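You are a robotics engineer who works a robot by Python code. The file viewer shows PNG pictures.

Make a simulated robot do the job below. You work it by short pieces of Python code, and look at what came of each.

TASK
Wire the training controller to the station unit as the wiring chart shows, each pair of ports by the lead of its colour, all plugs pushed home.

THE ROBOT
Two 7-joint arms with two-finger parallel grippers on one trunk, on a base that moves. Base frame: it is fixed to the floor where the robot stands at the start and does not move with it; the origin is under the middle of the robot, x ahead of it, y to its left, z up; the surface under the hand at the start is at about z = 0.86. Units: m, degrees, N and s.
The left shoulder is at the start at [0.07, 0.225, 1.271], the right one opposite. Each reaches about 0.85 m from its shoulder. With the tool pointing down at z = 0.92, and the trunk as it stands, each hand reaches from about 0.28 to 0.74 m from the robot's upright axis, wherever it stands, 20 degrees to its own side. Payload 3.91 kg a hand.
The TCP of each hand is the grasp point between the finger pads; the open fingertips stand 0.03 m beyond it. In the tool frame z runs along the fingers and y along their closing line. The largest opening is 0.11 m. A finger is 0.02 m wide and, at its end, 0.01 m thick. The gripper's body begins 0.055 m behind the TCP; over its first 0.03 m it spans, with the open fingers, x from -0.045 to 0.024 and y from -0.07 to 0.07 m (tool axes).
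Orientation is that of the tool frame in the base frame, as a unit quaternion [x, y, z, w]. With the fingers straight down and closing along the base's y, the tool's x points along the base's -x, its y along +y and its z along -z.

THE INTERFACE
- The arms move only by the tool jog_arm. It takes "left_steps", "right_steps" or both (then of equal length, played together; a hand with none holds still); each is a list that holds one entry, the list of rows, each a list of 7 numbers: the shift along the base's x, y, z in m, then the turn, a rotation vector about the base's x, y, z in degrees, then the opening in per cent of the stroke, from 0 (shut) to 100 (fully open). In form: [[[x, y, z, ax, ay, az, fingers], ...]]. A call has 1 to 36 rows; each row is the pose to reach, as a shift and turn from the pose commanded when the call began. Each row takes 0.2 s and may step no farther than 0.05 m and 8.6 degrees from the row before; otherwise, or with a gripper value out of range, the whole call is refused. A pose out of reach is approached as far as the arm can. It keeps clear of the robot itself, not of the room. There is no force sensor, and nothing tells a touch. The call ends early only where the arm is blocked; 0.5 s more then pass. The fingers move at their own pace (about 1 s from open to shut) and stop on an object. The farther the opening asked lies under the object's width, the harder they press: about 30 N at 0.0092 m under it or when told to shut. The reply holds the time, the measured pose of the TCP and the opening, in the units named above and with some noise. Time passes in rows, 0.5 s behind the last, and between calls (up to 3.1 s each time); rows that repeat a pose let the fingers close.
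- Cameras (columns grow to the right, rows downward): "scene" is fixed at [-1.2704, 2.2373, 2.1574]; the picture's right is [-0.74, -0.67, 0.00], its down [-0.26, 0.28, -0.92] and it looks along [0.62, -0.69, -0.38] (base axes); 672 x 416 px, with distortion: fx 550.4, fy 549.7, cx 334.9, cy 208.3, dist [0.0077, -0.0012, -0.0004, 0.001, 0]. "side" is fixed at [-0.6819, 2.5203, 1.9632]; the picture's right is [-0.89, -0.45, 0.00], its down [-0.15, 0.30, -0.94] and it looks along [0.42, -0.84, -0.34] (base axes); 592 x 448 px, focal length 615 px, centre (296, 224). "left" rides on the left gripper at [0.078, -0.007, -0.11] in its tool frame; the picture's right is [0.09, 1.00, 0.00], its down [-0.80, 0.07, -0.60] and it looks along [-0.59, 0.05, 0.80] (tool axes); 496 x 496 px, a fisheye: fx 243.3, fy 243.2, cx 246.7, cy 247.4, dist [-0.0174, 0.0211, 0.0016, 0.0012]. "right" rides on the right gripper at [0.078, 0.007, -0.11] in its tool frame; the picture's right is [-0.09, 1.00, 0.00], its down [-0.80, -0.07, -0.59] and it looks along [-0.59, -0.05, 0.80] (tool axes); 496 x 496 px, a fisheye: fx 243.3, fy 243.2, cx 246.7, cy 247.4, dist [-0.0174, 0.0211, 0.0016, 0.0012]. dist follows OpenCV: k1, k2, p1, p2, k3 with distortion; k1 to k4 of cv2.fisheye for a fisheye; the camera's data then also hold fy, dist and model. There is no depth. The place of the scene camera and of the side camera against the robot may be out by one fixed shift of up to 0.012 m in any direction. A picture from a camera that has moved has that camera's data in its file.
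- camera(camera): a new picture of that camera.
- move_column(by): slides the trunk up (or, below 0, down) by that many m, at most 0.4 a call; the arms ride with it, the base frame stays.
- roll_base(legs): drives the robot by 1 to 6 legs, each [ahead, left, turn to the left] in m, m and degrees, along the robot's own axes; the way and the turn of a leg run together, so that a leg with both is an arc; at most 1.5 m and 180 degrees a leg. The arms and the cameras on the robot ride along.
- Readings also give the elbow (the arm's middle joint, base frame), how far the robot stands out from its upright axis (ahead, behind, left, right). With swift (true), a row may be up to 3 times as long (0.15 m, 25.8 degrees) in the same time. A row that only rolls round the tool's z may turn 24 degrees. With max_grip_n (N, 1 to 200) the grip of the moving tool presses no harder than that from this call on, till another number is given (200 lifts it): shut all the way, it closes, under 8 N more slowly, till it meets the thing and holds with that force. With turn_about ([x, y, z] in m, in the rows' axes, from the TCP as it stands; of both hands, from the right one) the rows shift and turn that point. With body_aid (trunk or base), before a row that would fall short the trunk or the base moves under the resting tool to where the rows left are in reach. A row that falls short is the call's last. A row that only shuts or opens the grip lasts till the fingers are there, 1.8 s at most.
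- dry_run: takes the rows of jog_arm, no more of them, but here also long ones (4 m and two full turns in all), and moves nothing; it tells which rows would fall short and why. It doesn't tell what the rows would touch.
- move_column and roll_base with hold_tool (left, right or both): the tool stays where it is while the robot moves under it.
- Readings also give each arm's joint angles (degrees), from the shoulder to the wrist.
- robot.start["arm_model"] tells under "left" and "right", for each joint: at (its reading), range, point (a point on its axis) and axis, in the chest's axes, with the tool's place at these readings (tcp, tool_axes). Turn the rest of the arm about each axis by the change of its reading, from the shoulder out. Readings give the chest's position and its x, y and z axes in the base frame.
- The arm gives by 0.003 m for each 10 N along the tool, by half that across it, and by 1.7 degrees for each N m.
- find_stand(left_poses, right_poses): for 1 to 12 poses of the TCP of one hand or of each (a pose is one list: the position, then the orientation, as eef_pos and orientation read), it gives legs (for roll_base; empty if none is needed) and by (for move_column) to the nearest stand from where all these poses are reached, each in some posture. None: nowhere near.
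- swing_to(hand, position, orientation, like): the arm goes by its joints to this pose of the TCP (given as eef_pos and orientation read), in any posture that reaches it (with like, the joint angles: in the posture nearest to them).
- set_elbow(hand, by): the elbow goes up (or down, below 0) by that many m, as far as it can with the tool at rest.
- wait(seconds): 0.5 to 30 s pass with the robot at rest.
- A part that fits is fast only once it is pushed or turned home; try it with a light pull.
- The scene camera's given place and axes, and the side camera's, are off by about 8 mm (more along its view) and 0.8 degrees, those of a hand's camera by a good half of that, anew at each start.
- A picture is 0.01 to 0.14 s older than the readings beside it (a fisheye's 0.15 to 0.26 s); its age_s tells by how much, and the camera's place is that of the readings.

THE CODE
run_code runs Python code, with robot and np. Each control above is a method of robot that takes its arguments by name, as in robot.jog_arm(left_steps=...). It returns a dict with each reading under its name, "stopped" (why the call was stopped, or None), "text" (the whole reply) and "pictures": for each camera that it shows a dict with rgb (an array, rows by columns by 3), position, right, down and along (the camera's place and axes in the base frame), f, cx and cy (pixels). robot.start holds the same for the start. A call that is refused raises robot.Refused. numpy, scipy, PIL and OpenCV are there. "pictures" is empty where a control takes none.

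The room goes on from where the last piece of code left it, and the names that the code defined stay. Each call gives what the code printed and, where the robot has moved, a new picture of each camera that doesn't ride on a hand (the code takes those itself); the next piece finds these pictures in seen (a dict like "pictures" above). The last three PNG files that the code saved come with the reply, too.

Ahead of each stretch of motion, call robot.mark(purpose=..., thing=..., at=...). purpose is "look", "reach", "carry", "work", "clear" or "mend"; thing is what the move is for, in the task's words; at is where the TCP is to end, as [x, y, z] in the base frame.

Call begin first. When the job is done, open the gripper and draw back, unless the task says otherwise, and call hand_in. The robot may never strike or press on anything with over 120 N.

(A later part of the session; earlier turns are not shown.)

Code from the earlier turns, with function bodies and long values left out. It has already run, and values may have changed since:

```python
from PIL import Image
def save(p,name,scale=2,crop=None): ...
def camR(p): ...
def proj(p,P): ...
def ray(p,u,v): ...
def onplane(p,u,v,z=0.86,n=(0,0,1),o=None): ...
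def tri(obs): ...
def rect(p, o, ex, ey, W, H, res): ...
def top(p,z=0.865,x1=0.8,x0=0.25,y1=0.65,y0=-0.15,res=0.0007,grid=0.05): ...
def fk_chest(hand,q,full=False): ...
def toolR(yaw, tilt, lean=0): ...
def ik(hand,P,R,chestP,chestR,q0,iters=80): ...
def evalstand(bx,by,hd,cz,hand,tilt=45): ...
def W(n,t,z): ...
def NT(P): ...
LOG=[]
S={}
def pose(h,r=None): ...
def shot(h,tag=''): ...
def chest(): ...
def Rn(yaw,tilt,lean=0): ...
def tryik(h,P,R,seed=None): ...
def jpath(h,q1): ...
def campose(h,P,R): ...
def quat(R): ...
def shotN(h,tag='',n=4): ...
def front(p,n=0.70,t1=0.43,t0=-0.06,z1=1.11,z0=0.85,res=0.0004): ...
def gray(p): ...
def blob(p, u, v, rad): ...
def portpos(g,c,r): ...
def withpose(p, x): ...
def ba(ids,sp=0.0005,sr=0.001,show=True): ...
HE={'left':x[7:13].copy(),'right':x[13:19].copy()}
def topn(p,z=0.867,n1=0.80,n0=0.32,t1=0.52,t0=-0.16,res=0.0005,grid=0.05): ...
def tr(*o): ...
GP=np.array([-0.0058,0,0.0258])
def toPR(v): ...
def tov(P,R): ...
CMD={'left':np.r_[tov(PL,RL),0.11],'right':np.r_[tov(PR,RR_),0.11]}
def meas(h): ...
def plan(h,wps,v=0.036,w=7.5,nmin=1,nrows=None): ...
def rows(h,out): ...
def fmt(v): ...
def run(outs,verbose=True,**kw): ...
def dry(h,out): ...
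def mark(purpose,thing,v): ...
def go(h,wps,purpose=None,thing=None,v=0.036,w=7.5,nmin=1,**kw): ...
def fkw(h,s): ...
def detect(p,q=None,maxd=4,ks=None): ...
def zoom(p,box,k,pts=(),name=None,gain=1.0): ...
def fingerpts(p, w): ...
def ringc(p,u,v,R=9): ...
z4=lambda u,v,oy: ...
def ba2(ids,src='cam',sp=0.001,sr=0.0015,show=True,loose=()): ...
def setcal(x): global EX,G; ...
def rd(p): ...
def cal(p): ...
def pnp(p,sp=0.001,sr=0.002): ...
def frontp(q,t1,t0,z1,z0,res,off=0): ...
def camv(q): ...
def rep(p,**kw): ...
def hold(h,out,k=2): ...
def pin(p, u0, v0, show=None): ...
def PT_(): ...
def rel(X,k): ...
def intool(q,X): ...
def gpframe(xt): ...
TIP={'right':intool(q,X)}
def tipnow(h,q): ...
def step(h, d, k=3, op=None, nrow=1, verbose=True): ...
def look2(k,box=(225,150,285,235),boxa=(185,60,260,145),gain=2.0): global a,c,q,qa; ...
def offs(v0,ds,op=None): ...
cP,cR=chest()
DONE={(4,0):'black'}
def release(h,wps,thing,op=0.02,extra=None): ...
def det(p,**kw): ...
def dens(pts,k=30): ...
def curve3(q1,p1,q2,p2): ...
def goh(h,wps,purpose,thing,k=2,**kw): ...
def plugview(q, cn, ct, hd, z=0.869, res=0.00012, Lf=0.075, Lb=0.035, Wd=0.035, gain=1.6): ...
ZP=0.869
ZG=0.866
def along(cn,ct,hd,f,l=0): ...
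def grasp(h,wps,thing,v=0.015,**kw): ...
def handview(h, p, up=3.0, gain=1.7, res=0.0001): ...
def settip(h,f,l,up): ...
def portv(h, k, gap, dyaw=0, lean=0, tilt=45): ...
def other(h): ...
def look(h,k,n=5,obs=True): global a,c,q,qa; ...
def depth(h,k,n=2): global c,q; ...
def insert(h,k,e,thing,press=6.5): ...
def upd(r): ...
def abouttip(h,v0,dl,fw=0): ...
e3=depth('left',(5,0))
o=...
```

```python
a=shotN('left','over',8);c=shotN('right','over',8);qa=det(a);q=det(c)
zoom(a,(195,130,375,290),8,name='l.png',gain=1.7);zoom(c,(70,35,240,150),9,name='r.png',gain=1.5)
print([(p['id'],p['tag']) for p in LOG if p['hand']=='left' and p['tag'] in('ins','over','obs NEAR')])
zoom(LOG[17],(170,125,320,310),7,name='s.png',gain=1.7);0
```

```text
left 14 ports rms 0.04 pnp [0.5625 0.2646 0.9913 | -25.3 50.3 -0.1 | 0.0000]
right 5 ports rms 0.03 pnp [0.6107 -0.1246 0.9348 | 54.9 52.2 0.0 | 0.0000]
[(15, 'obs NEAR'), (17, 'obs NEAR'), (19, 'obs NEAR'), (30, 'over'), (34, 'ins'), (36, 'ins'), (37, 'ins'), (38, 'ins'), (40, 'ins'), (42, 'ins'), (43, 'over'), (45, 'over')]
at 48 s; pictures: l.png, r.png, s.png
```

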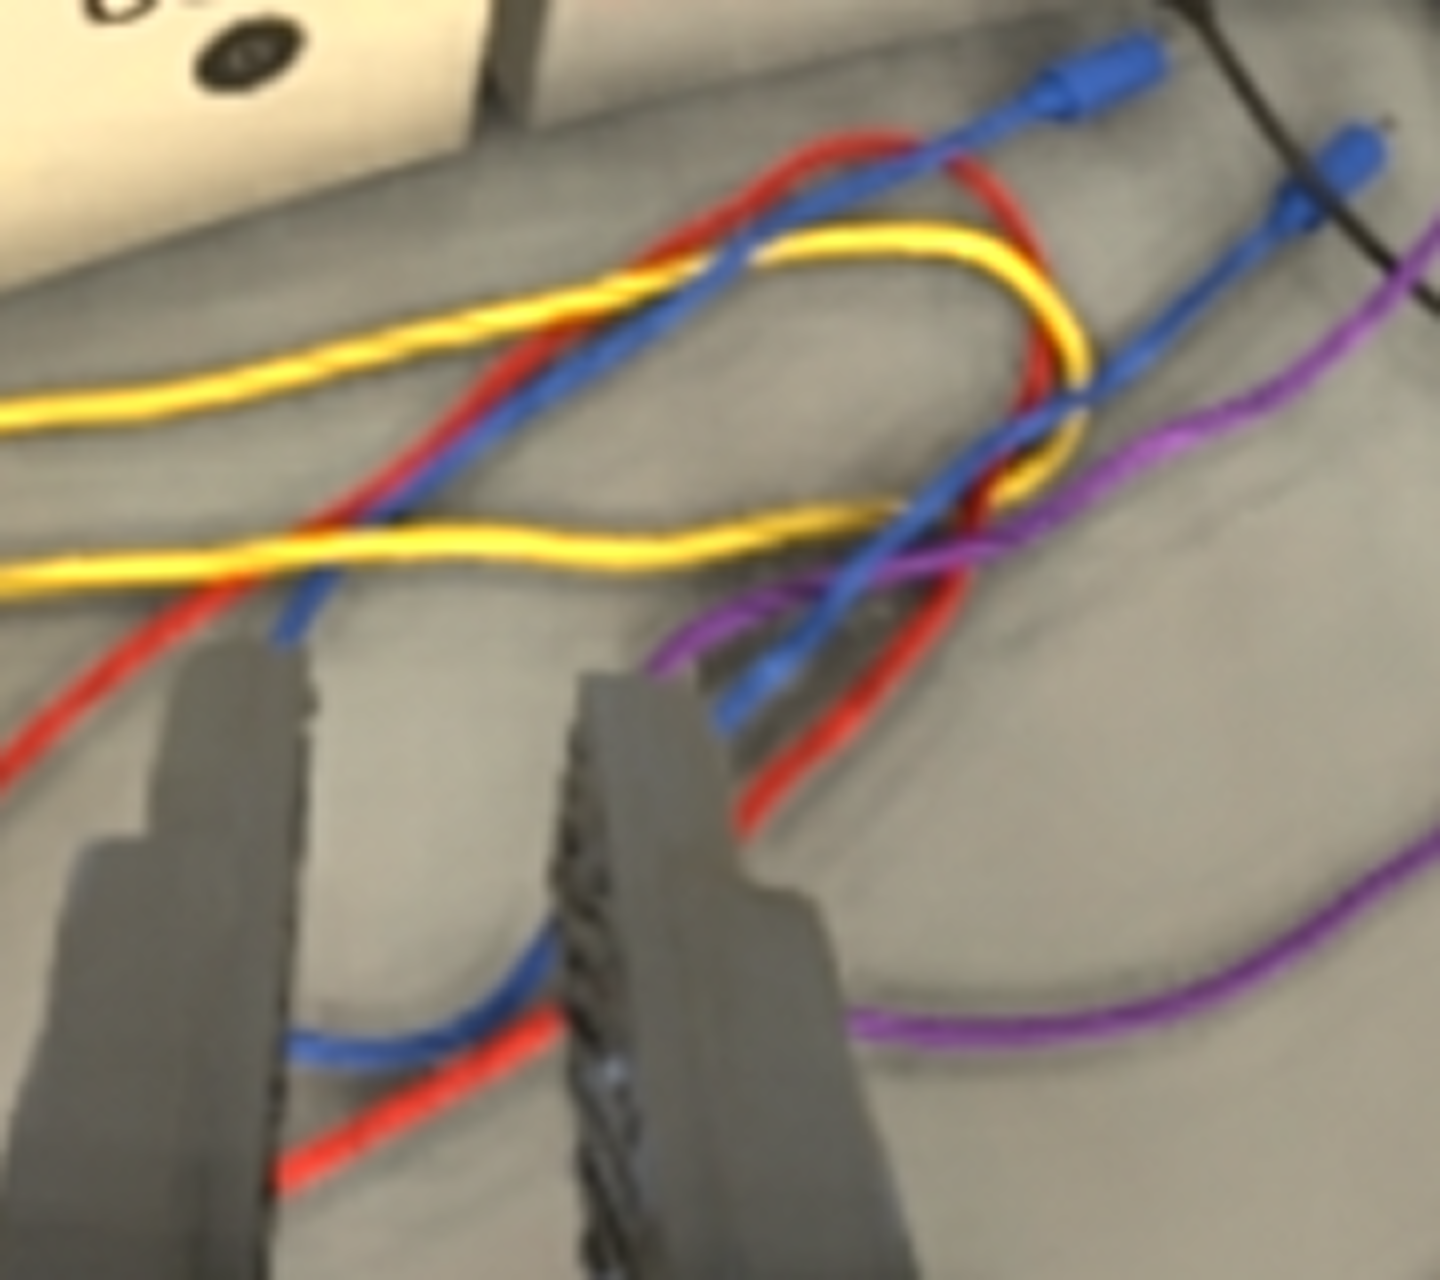

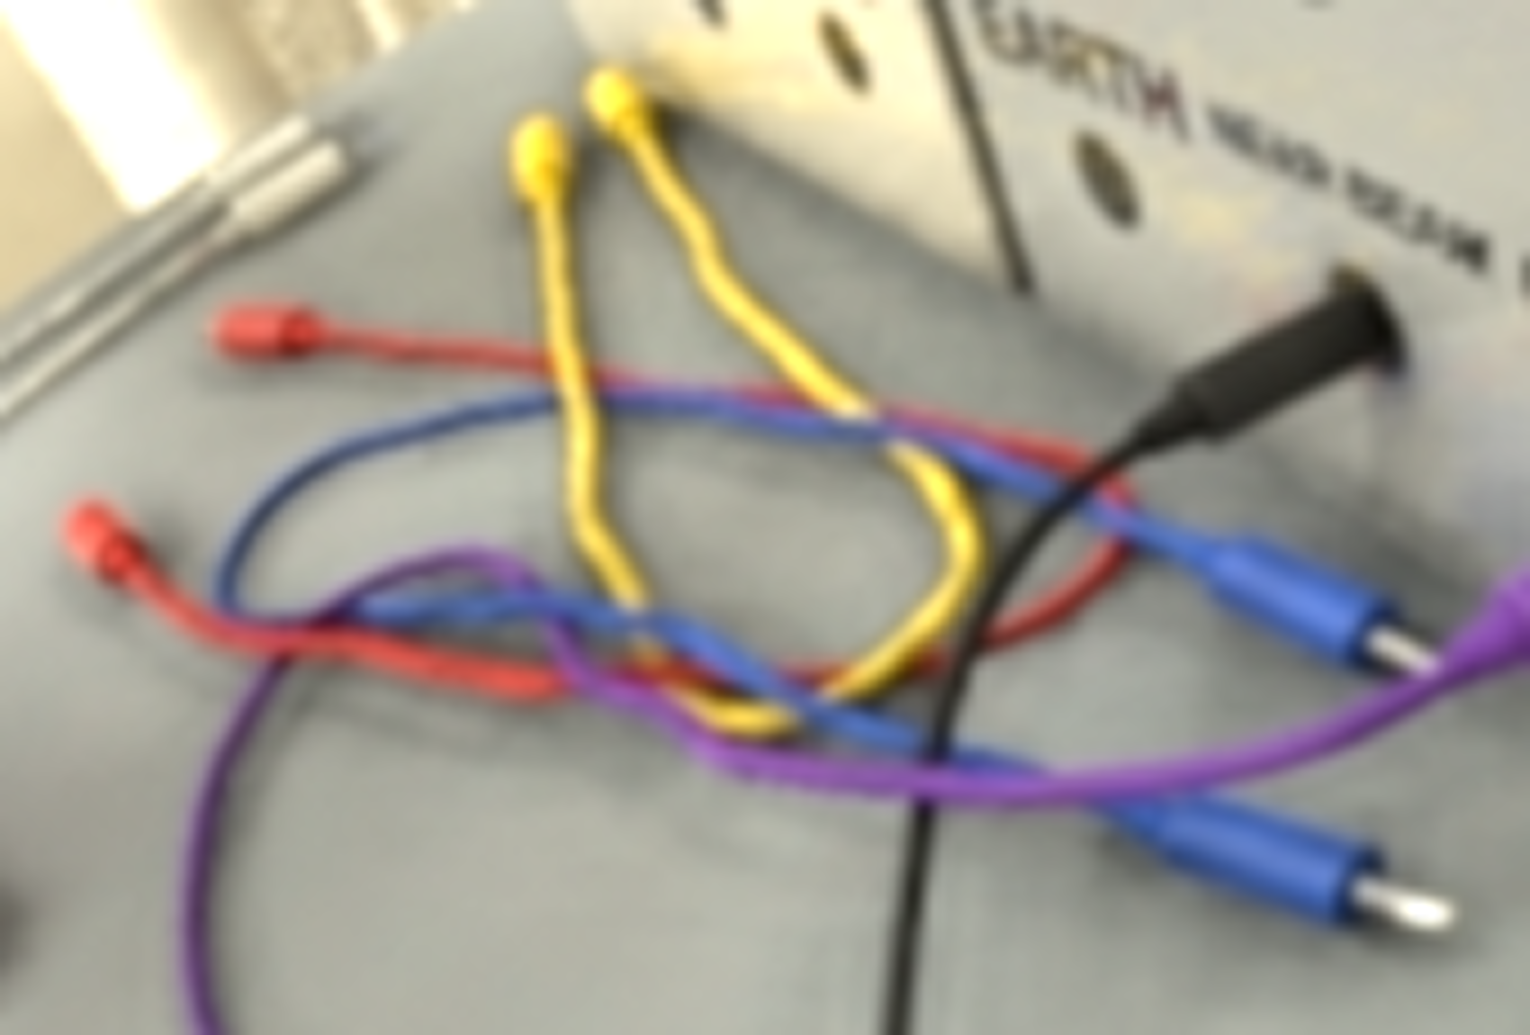

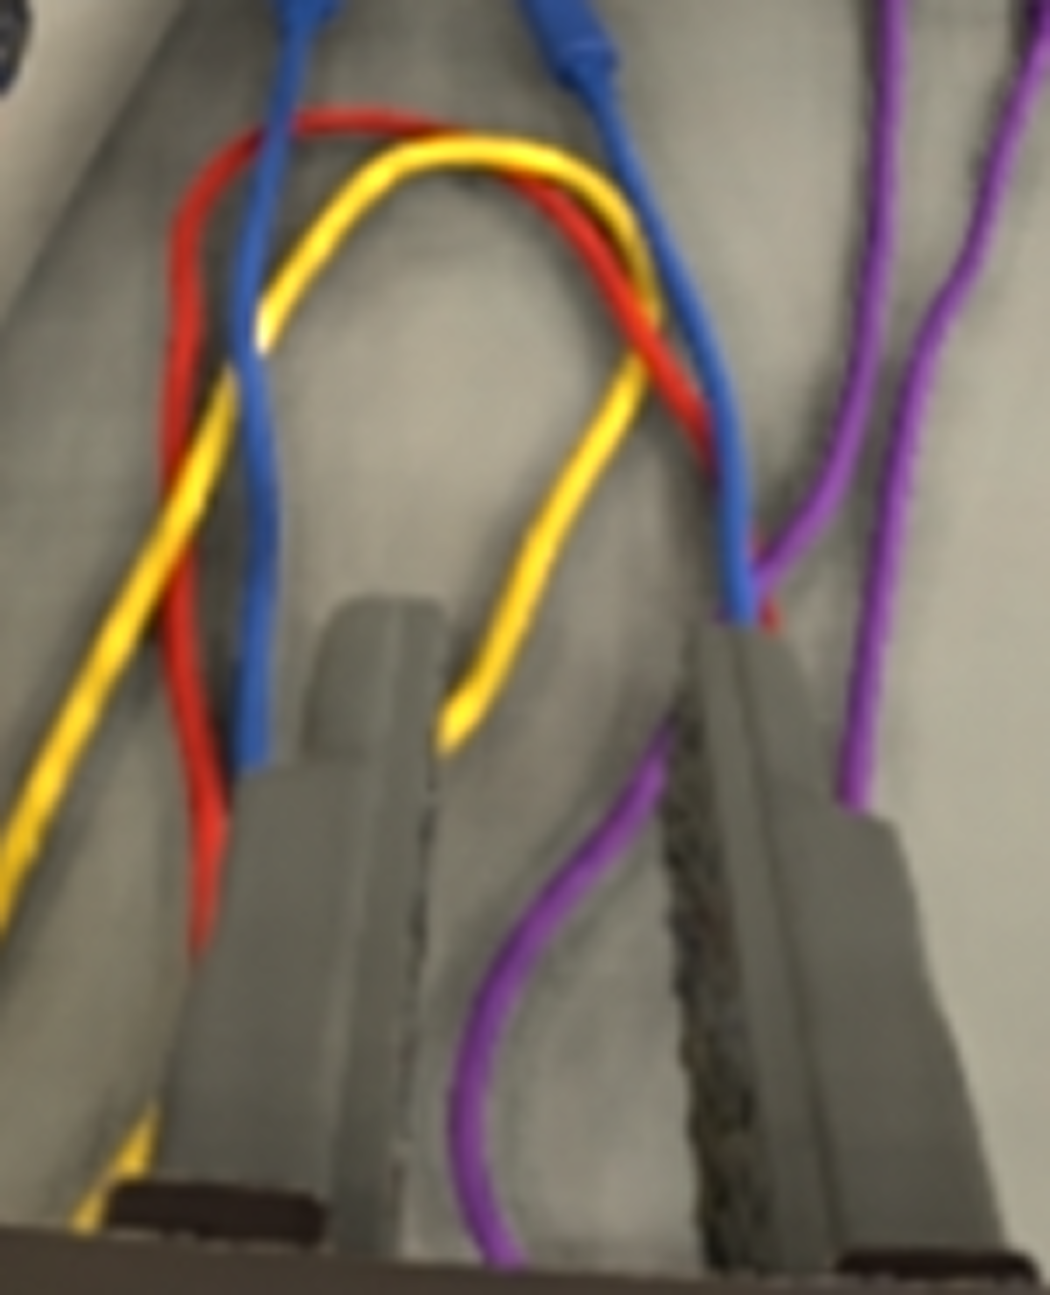

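```python
print('valve',tr((0,948,535),(3,958,487)))
print('radiator top',tr((2,850,700),(3,905,640)))
for h,v in(('left',[0.60,0.53,0.95,-55,52,0]),('right',[0.662,0.305,0.866,55,45,0]),('right',[0.53,0.29,0.87,95,45,0])):
    P,R=toPR(v);qq=tryik(h,P,R,S[h+'_joint angles']);print(np.round(NT((cR@fk_chest(h,qq,True)[2].T).T+cP),2)[3:].tolist())
# half width of the gripper's rail, from the picture
c0=withpose(campose('right',np.zeros(3),np.eye(3)),HE['right'])
for u,v in((188,603),(147,692),(863,550),(918,637)):
    print(np.round(onplane(c0,u/2,v/2,n=(1,0,0),o=(0.025,0,0)),4))
for u,v in((97,860),(160,715),(915,660)):
    print(np.round(onplane(c0,u/2,v/2,n=(1,0,0),o=(0.025,0,0)),4))
```

```text
valve (array([0.6219, 0.7375, 1.1001]), np.float64(0.3))
radiator top (array([-3.1173, -3.2495,  3.1   ]), np.float64(1493.4))
left [  42   80  -58   90  -37   30 -130] err 0.0000 margin 42 elbow [0.19 0.7  1.23]
[[0.19, 0.7, 1.23], [0.46, 0.68, 1.15], [0.51, 0.67, 1.09], [0.53, 0.63, 1.05]]
right [  62   14  -85   70  -31  -15 -110] err 0.0000 margin 37 elbow [ 0.39 -0.1   1.13]
[[0.4, -0.1, 1.13], [0.56, 0.13, 1.07], [0.58, 0.18, 1.02], [0.6, 0.22, 0.98]]
right [  70   23  -97   83  -37   11 -128] err 0.0000 margin 44 elbow [ 0.4  -0.14  1.17]
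[[0.4, -0.14, 1.17], [0.54, 0.1, 1.09], [0.54, 0.14, 1.03], [0.54, 0.18, 0.99]]
[ 0.025  -0.054  -0.0604]
[ 0.025  -0.0538 -0.0778]
[ 0.025   0.0547 -0.0602]
[ 0.025   0.0543 -0.078 ]
[ 0.025  -0.0512 -0.1027]
[ 0.025  -0.0494 -0.0811]
[ 0.025   0.0513 -0.0812]
at 48 s; pictures: none, as the robot has not moved
```

```python
def both(wl,wr,purpose,thing,main,k=2,lag=None):
    oL=plan('left',wl);oR=plan('right',wr)
    if lag=='right': oR=np.vstack([[CMD['right']]*2,oR])
    for h,o in(('left',oL),('right',oR)):
        t=dry(h,o)
        if 'every row' not in t: print(h,t);return None
    mark(purpose,thing,(oL if main=='left' else oR)[-1]);n=max(len(oL),len(oR))+k
    return run({'left':hold('left',oL,n-len(oL)),'right':hold('right',oR,n-len(oR))})
both([[0.56,0.50,0.96,-45,50,0,0.02]],[[0.59,-0.01,0.965,54,48,0,0.02],[0.62,0.16,0.945,52,45,0,0.018],[0.664,0.252,0.892,52,45,0,0.018]],'reach','the yellow lead','right',k=3)
c=shotN('right','hover yellow',4);q=det(c)
save(c,'r.png');Image.fromarray(plugview(q,0.6815,0.275,52,z=0.866,Lf=0.08,Wd=0.05,gain=1.3,res=0.00015)).save('l.png')
```

```text
left 17 rows cmd [0.5600 0.5000 0.9600 | -45.0 50.0 0.0 | 0.0200] meas [0.5639 0.4988 0.9598 | -45.3 50.6 -0.2 | 0.0196] q [15, 92, -39, 111, -20, 16, -113]
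right 17 rows cmd [0.6640 0.2520 0.8920 | 52.0 45.0 0.0 | 0.0180] meas [0.6634 0.2531 0.8939 | 51.9 44.8 0.0 | 0.0182] q [51, 23, -65, 81, -40, -24, -118]
right 4 ports rms 0.08 pnp [0.6635 0.2548 0.8931 | 51.8 44.9 0.0 | 0.0000]
at 52 s; pictures: scene, side, r.png, l.png
```

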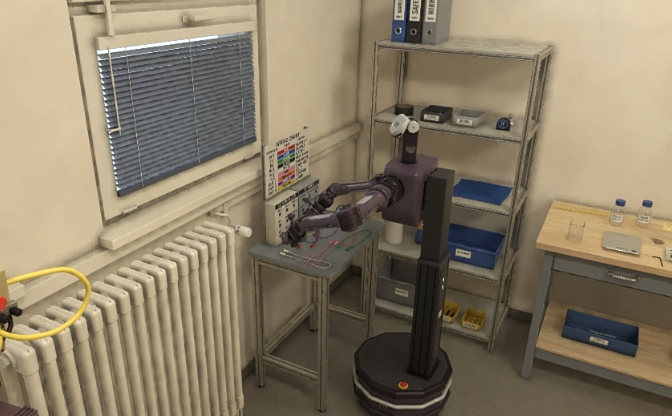

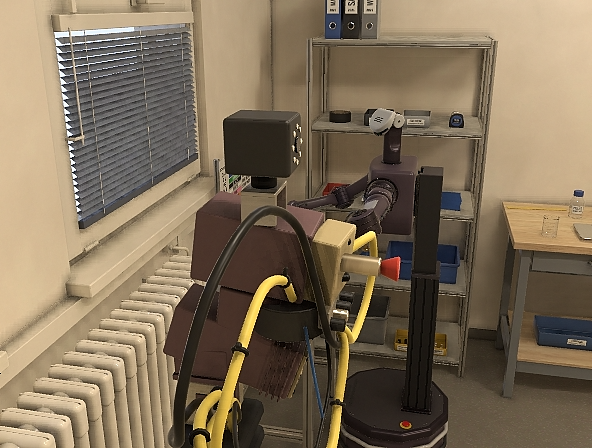

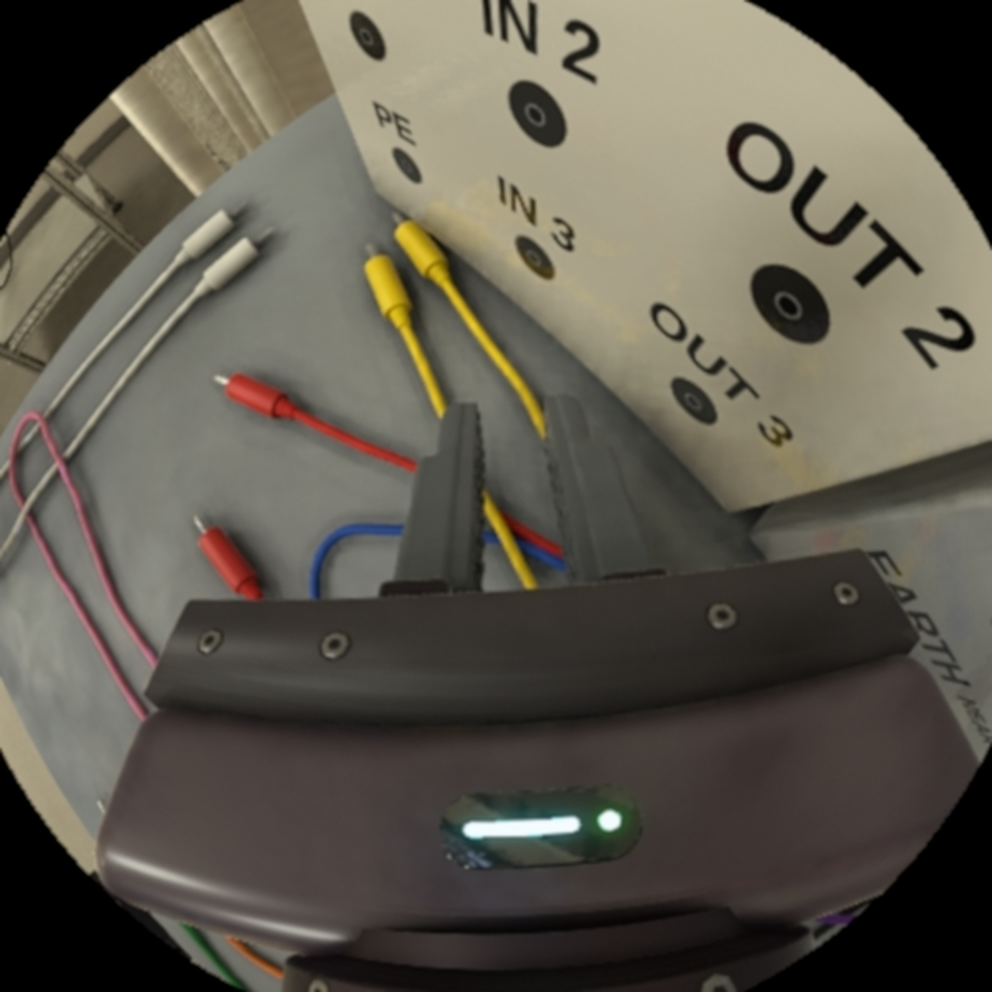

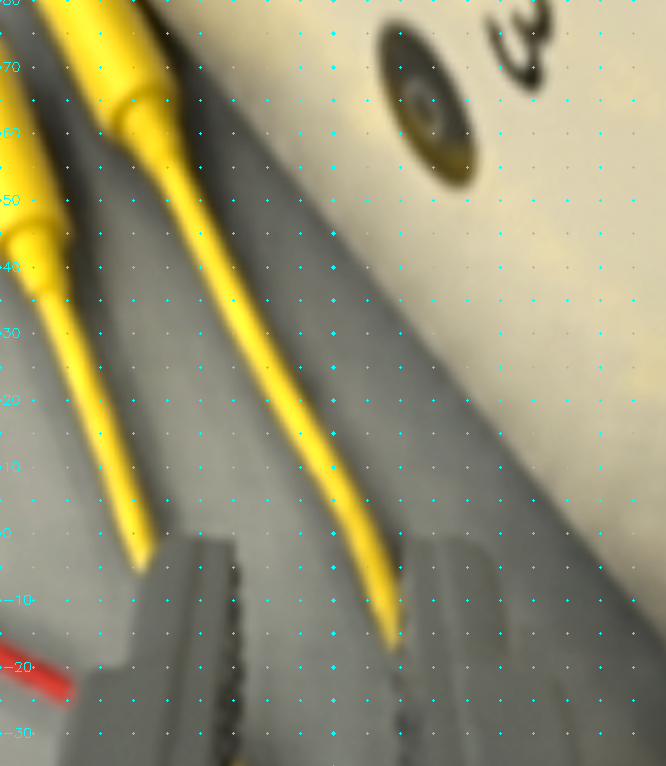

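```python
a=shotN('left','park',3);qa=det(a)
CMD['left'][:6]=(camv(qa)[:6]+meas('left')[:6])/2;print(fmt(CMD['left']))
n_,t_=along(0.6815,0.275,52,-1,-2.0)
out=plan('right',[[n_-0.004,t_-0.005,0.874,52,45,0,0.018],[n_,t_,0.865,52,45,0,0.018]],v=0.015,nmin=4);cl=out[-1].copy();cl[6]=0.001
mark('reach','the yellow lead',cl);run({'right':np.vstack([out,[cl]])})
c=shotN('right','pinch yellow',3);q=det(c);save(c,'r.png')
```

```text
left 9 ports rms 0.09 pnp [0.5631 0.5010 0.9590 | -45.3 50.6 -0.3 | 0.0000]
[0.5635 0.4999 0.9594 | -45.3 50.6 -0.3 | 0.0200]
right 6 rows cmd [0.6825 0.2730 0.8650 | 52.0 45.0 0.0 | 0.0010] meas [0.6823 0.2735 0.8652 | 51.9 44.8 0.0 | 0.0026] q [52, 16, -68, 70, -36, -21, -122]
right 3 ports rms 0.01 pnp [0.6826 0.2756 0.8655 | 51.9 44.9 0.0 | 0.0000]
at 54 s; pictures: scene, side, r.png
```

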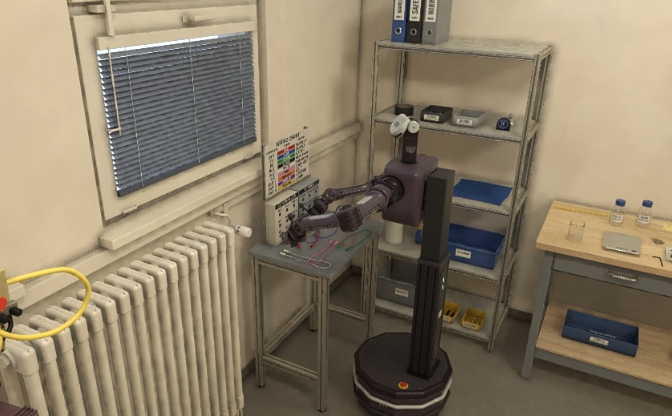

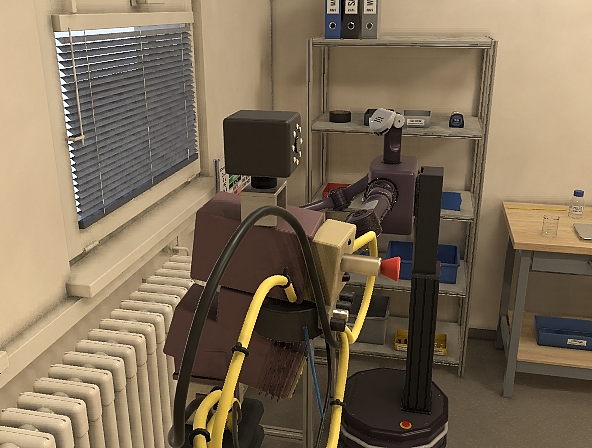

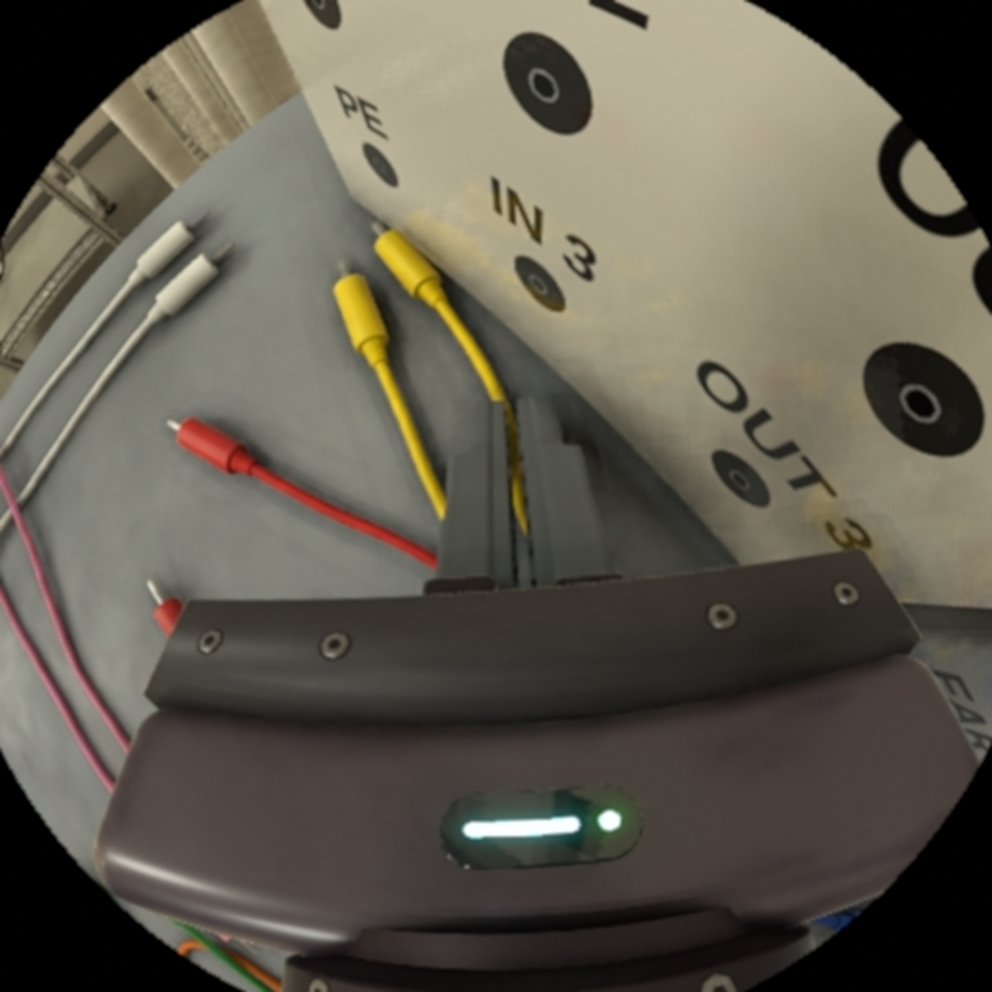

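```python
w_=0.001
goh('right',[[0.672,0.268,0.905,55,45,0,w_],[0.61,0.258,0.928,75,45,0,w_],[0.542,0.265,0.915,95,45,0,w_],[0.535,0.252,0.874,99,45,0,w_]],'carry','the yellow lead away from the panel',k=1,v=0.03)
c=shotN('right','lay yellow',3);q=det(c);a=shotN('left','park',3);qa=det(a);save(c,'r.png');save(a,'l.png')
```

```text
right 11 rows cmd [0.5350 0.2520 0.8740 | 99.0 45.0 0.0 | 0.0010] meas [0.5349 0.2518 0.8744 | 98.9 44.9 0.1 | 0.0026] q [55, 26, -71, 81, -59, 6, -147]
right 0 ports rms 0.00 pnp [0.5349 0.2518 0.8744 | 99.0 44.9 0.1 | 0.0000]
left 9 ports rms 0.05 pnp [0.5625 0.4998 0.9595 | -45.3 50.5 -0.3 | 0.0000]
at 57 s; pictures: scene, side, r.png, l.png
```

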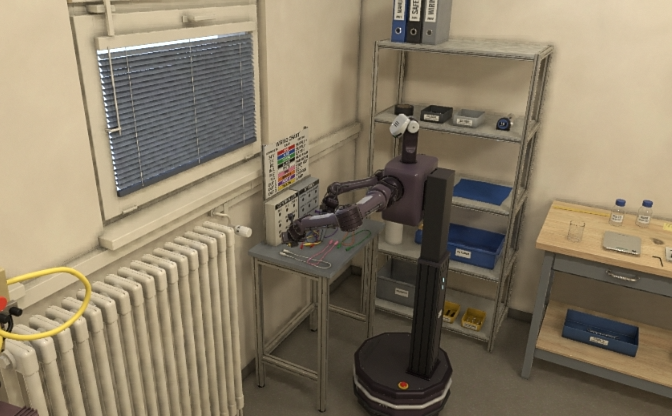

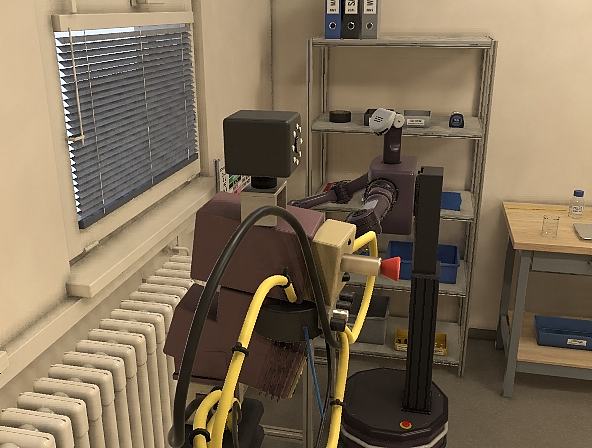

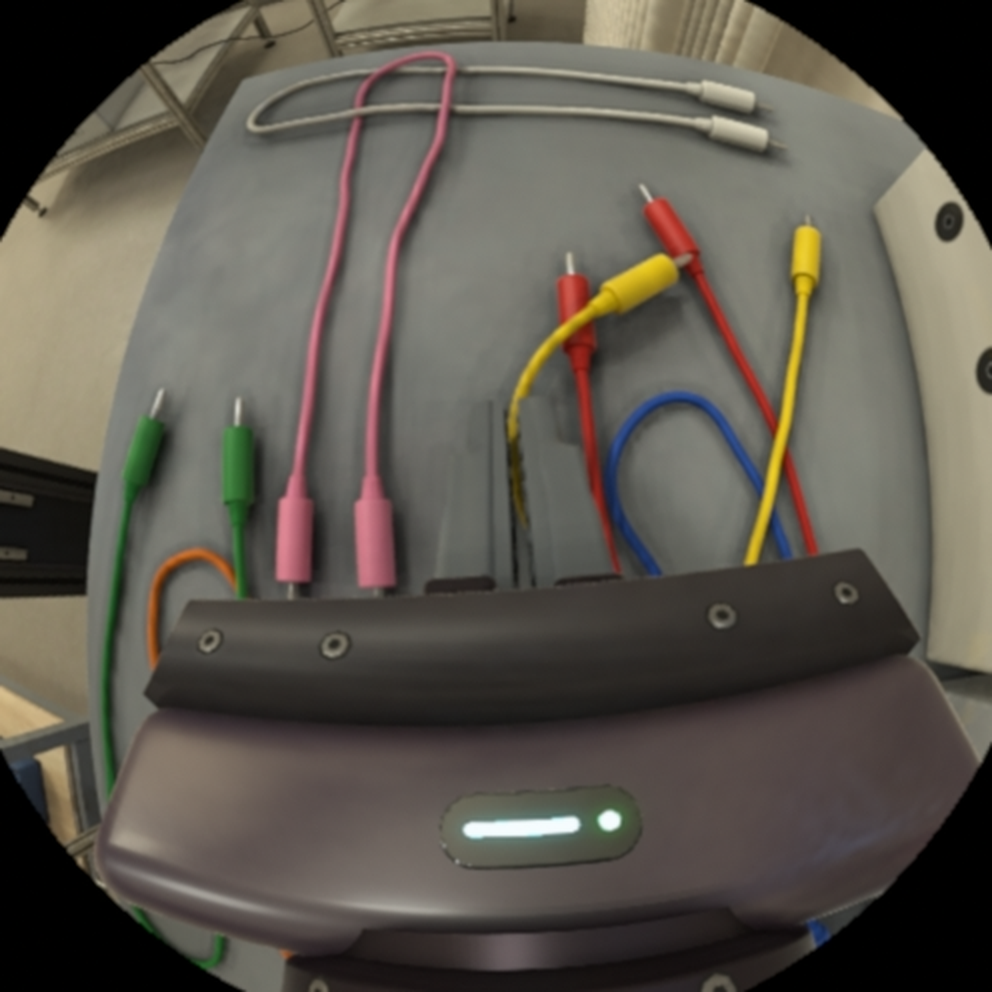

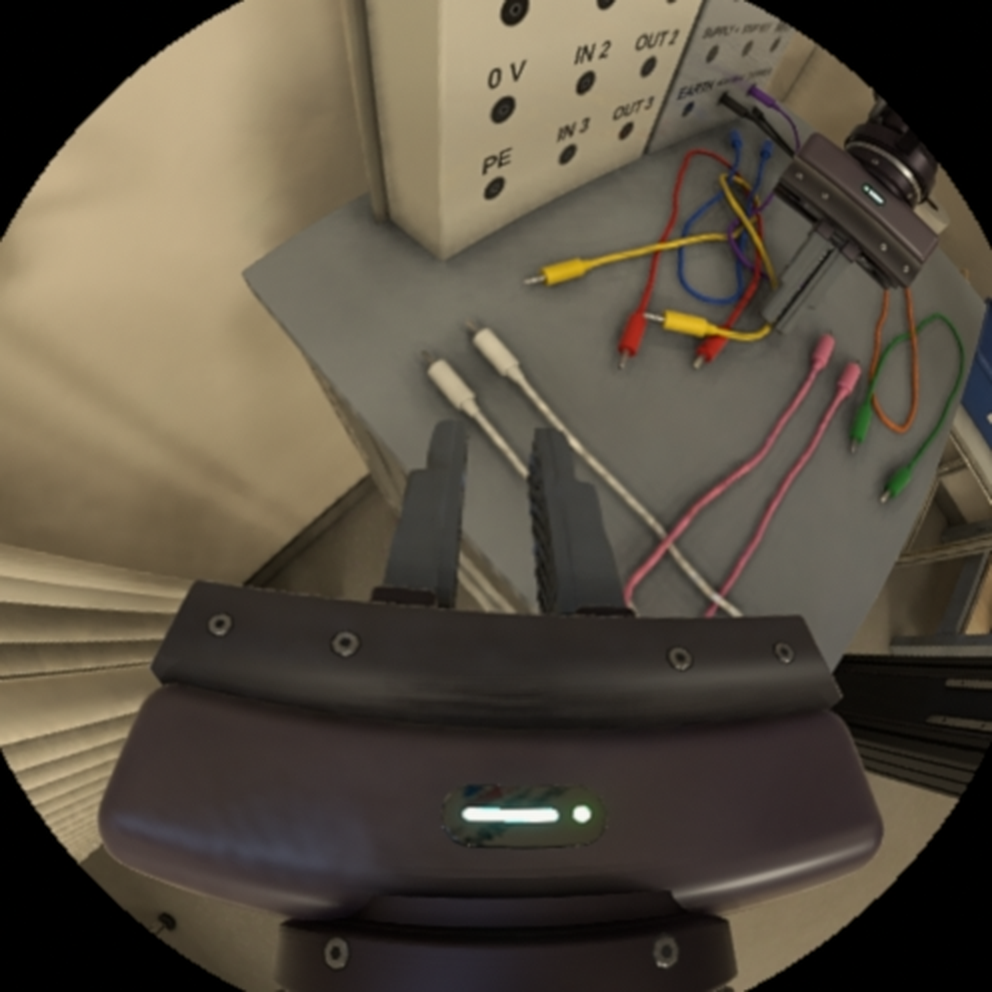

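```python
def t2(q1,p1,q2,p2):
    X,e=tri([(q1,p1[0]/2-.25,p1[1]/2-.25),(q2,p2[0]/2-.25,p2[1]/2-.25)]);return np.round(NT(X),4),np.round(np.abs(e).max(),1)
print('tip',t2(q,(692,257),qa,(646,316)));print('rear',t2(q,(609,300),qa,(710,328)))
print('redB front',t2(q,(572,277),qa,(703,357)));print('yelB front',t2(q,(808,228),qa,(545,277)))
zoom(a,(250,40,420,200),7,name='l.png',gain=1.5);Image.fromarray(topn(qa,z=0.867,t1=0.45,t0=-0.05,n1=0.73,n0=0.43,res=0.0004)).save('s.png')
```

```text
tip (array([0.595 , 0.3342, 0.8724]), np.float64(2.7))
rear (array([0.5613, 0.3064, 0.8775]), np.float64(2.7))
redB front (array([0.5501, 0.3212, 0.8678]), np.float64(1.1))
yelB front (array([0.6556, 0.3657, 0.8712]), np.float64(1.5))
at 57 s; pictures: l.png, s.png
```

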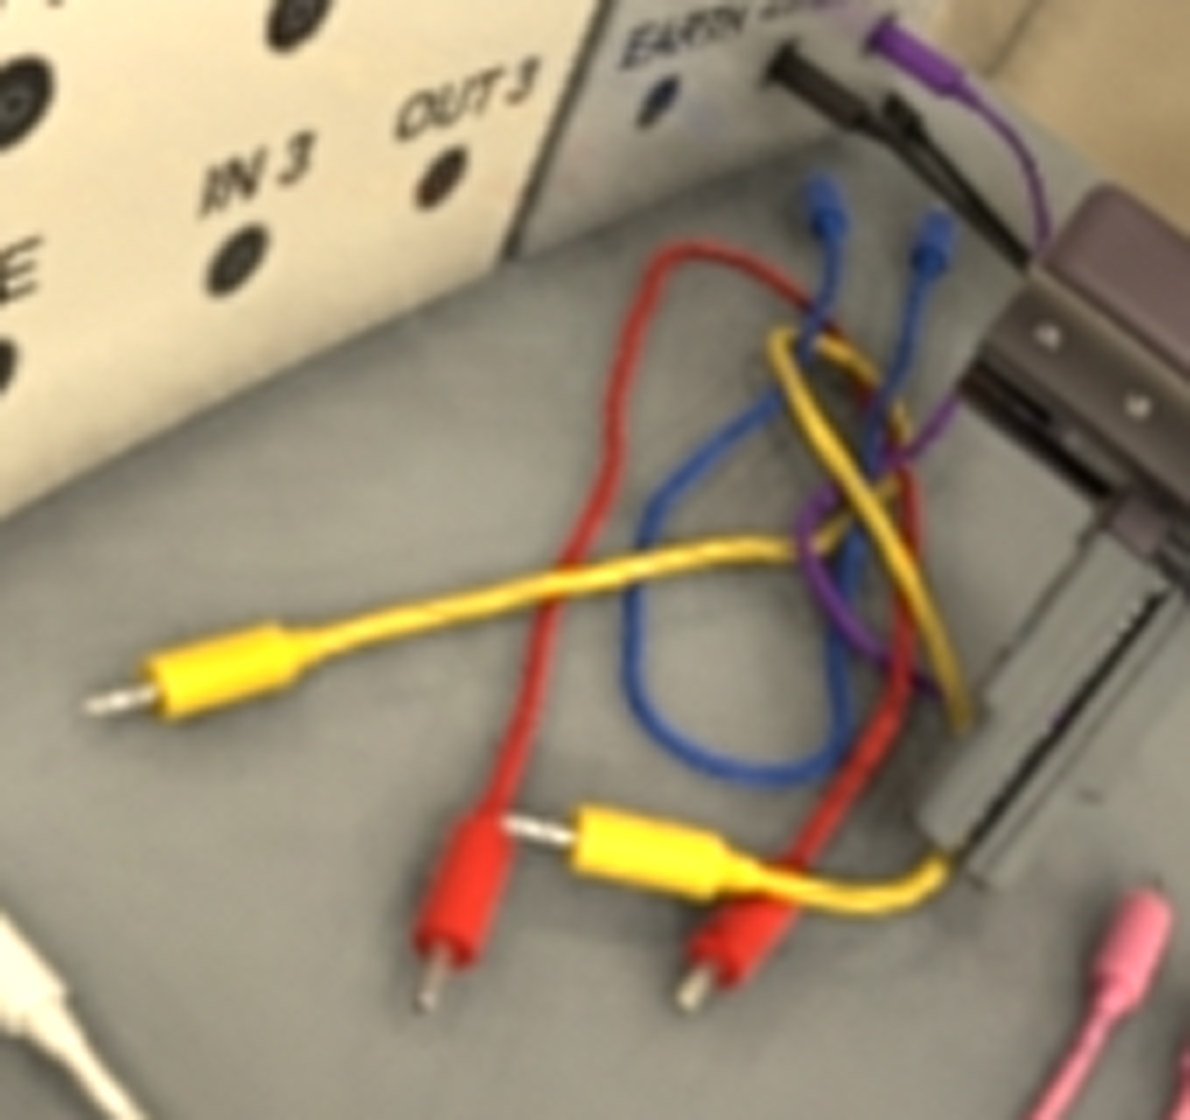

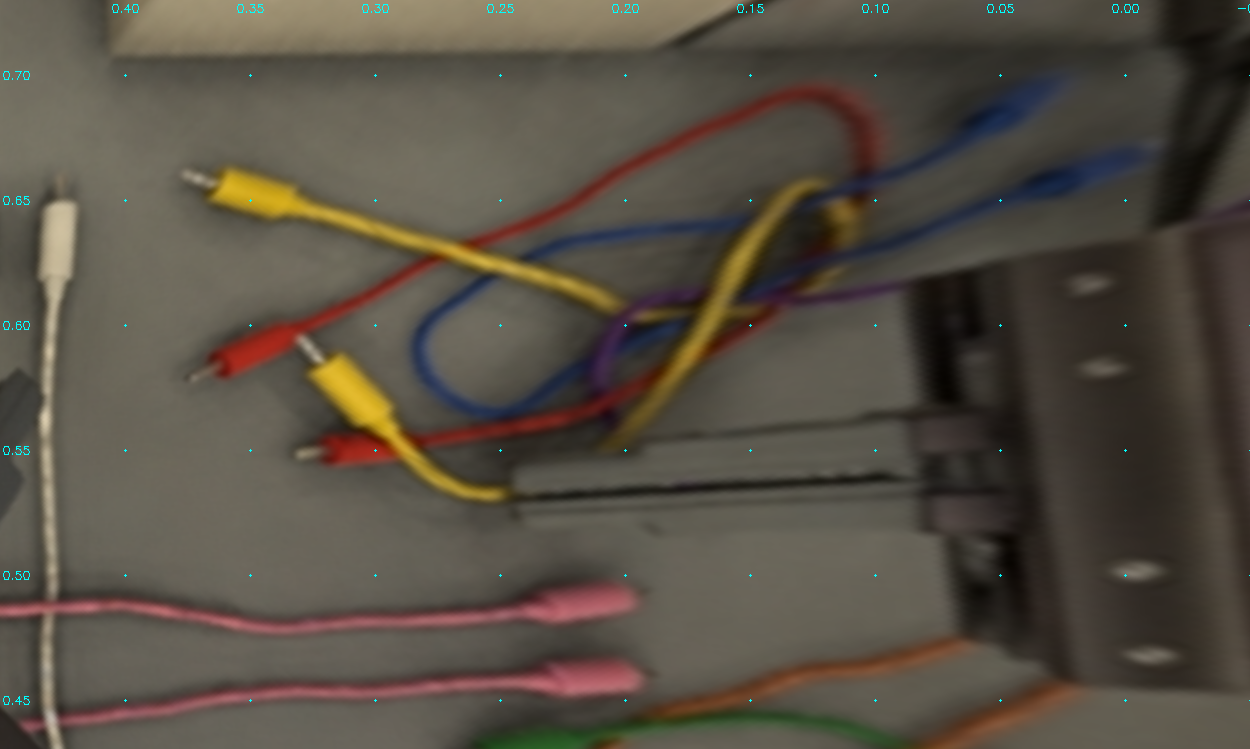

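```python
goh('right',[[0.52,0.255,0.935,101,45,0,w_],[0.487,0.258,0.948,104,45,0,w_],[0.495,0.255,0.915,104,45,0,w_],[0.522,0.243,0.876,102,45,0,w_]],'carry','the yellow lead away from the panel',k=2,v=0.025)
c=shotN('right','lay yellow',3);q=det(c);a=shotN('left','park',3);qa=det(a);save(c,'r.png');Image.fromarray(topn(qa,z=0.867,t1=0.45,t0=-0.05,n1=0.73,n0=0.43,res=0.0004)).save('s.png')
```

```text
right 11 rows cmd [0.5220 0.2430 0.8760 | 102.0 45.0 0.0 | 0.0010] meas [0.5231 0.2413 0.8743 | 101.8 45.1 0.0 | 0.0026] q [55, 28, -72, 82, -60, 8, -148]
right 0 ports rms 0.00 pnp [0.5232 0.2413 0.8743 | 101.8 45.1 0.0 | 0.0000]
left 9 ports rms 0.05 pnp [0.5625 0.4997 0.9595 | -45.3 50.5 -0.3 | 0.0000]
at 59 s; pictures: scene, side, r.png, s.png
```

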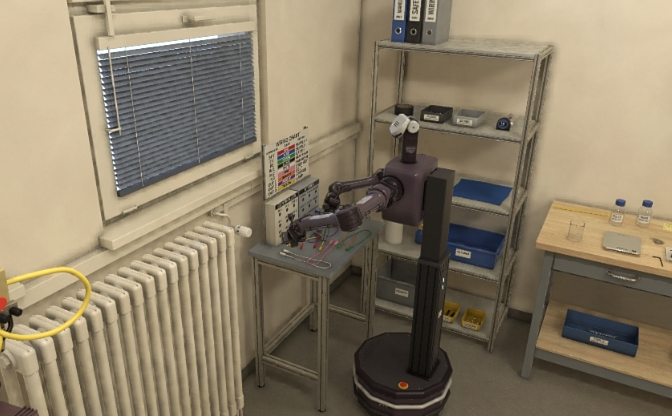

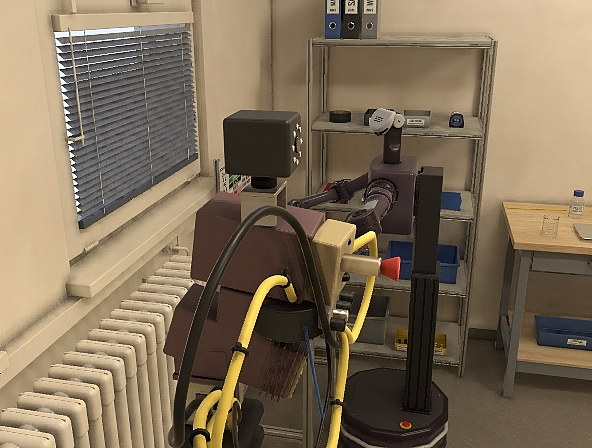

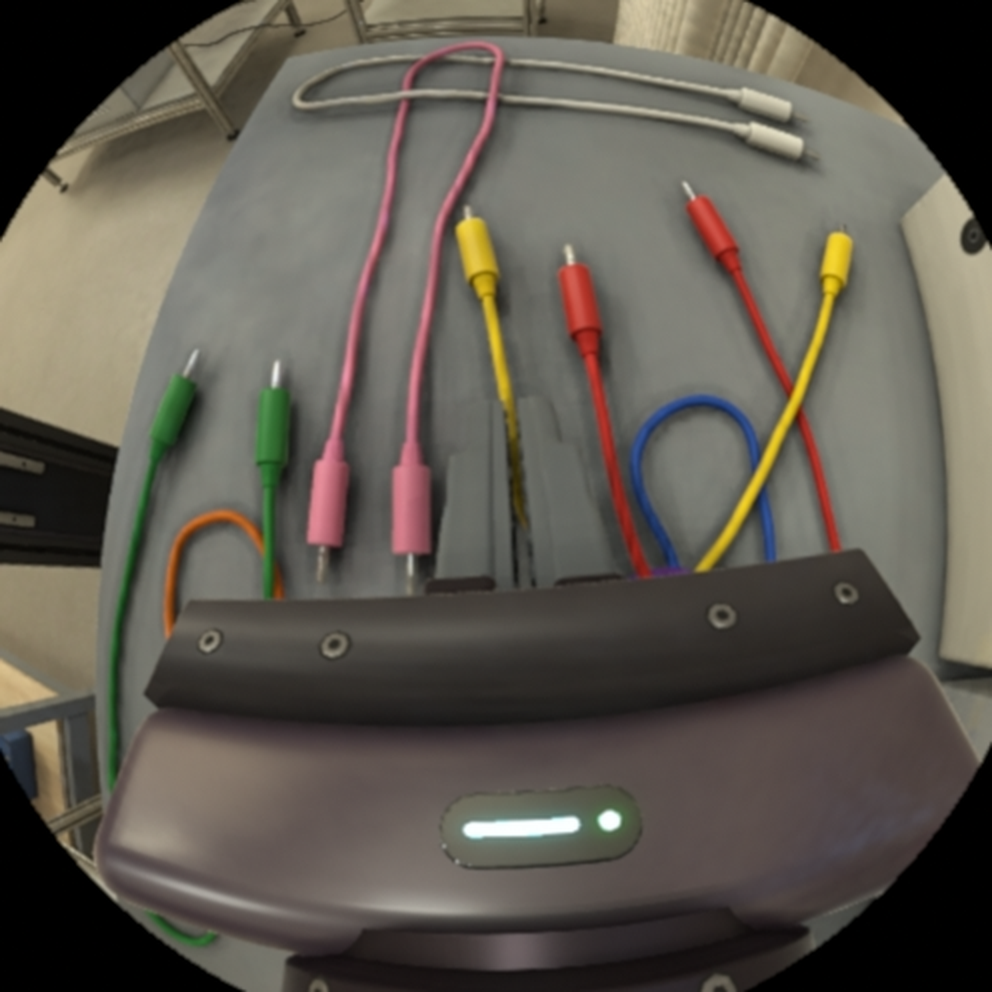

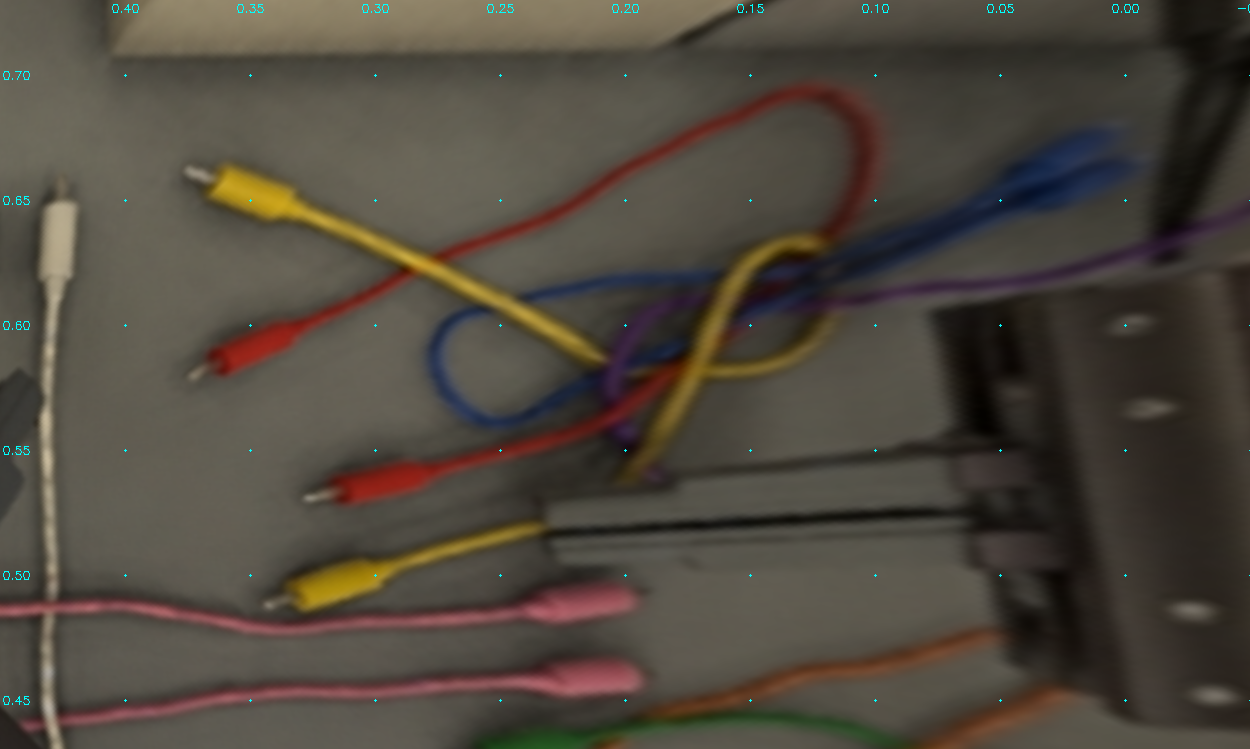

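```python
def pp(q,uv,z=ZP): return NT(onplane(q,uv[0]/2-.25,uv[1]/2-.25,z))
def hoverpose(cn,ct,hd,back=0.022,up=0.024,op=0.02):
    n_,t_=along(cn,ct,hd,-back*1000);return [n_,t_,ZG+up,hd,45,0,op]
v=CMD['right'].copy();v[6]=0.016
c0=CMD['right'].copy();CMD['right']=v
o=plan('right',[v+[0.003,-0.008,0.035,-2,0,0,0],[0.59,0.29,0.925,82,45,0,0.02],hoverpose(0.650,0.347,70)]);CMD['right']=c0
mark('reach','the yellow lead',o[-1]);run({'right':hold('right',np.vstack([[v,v,v],o]),2)})
c=shotN('right','hover yellowB',4);q=det(c);save(c,'r.png');Image.fromarray(plugview(q,0.650,0.347,70,Lf=0.05,gain=1.2)).save('l.png')
```

```text
right 13 rows cmd [0.6425 0.3263 0.8900 | 70.0 45.0 0.0 | 0.0200] meas [0.6434 0.3265 0.8891 | 69.9 44.9 -0.0 | 0.0194] q [57, 12, -70, 68, -45, -11, -128]
right 0 ports rms 0.00 pnp [0.6435 0.3265 0.8891 | 70.0 44.9 0.0 | 0.0000]
at 63 s; pictures: scene, side, r.png, l.png
```

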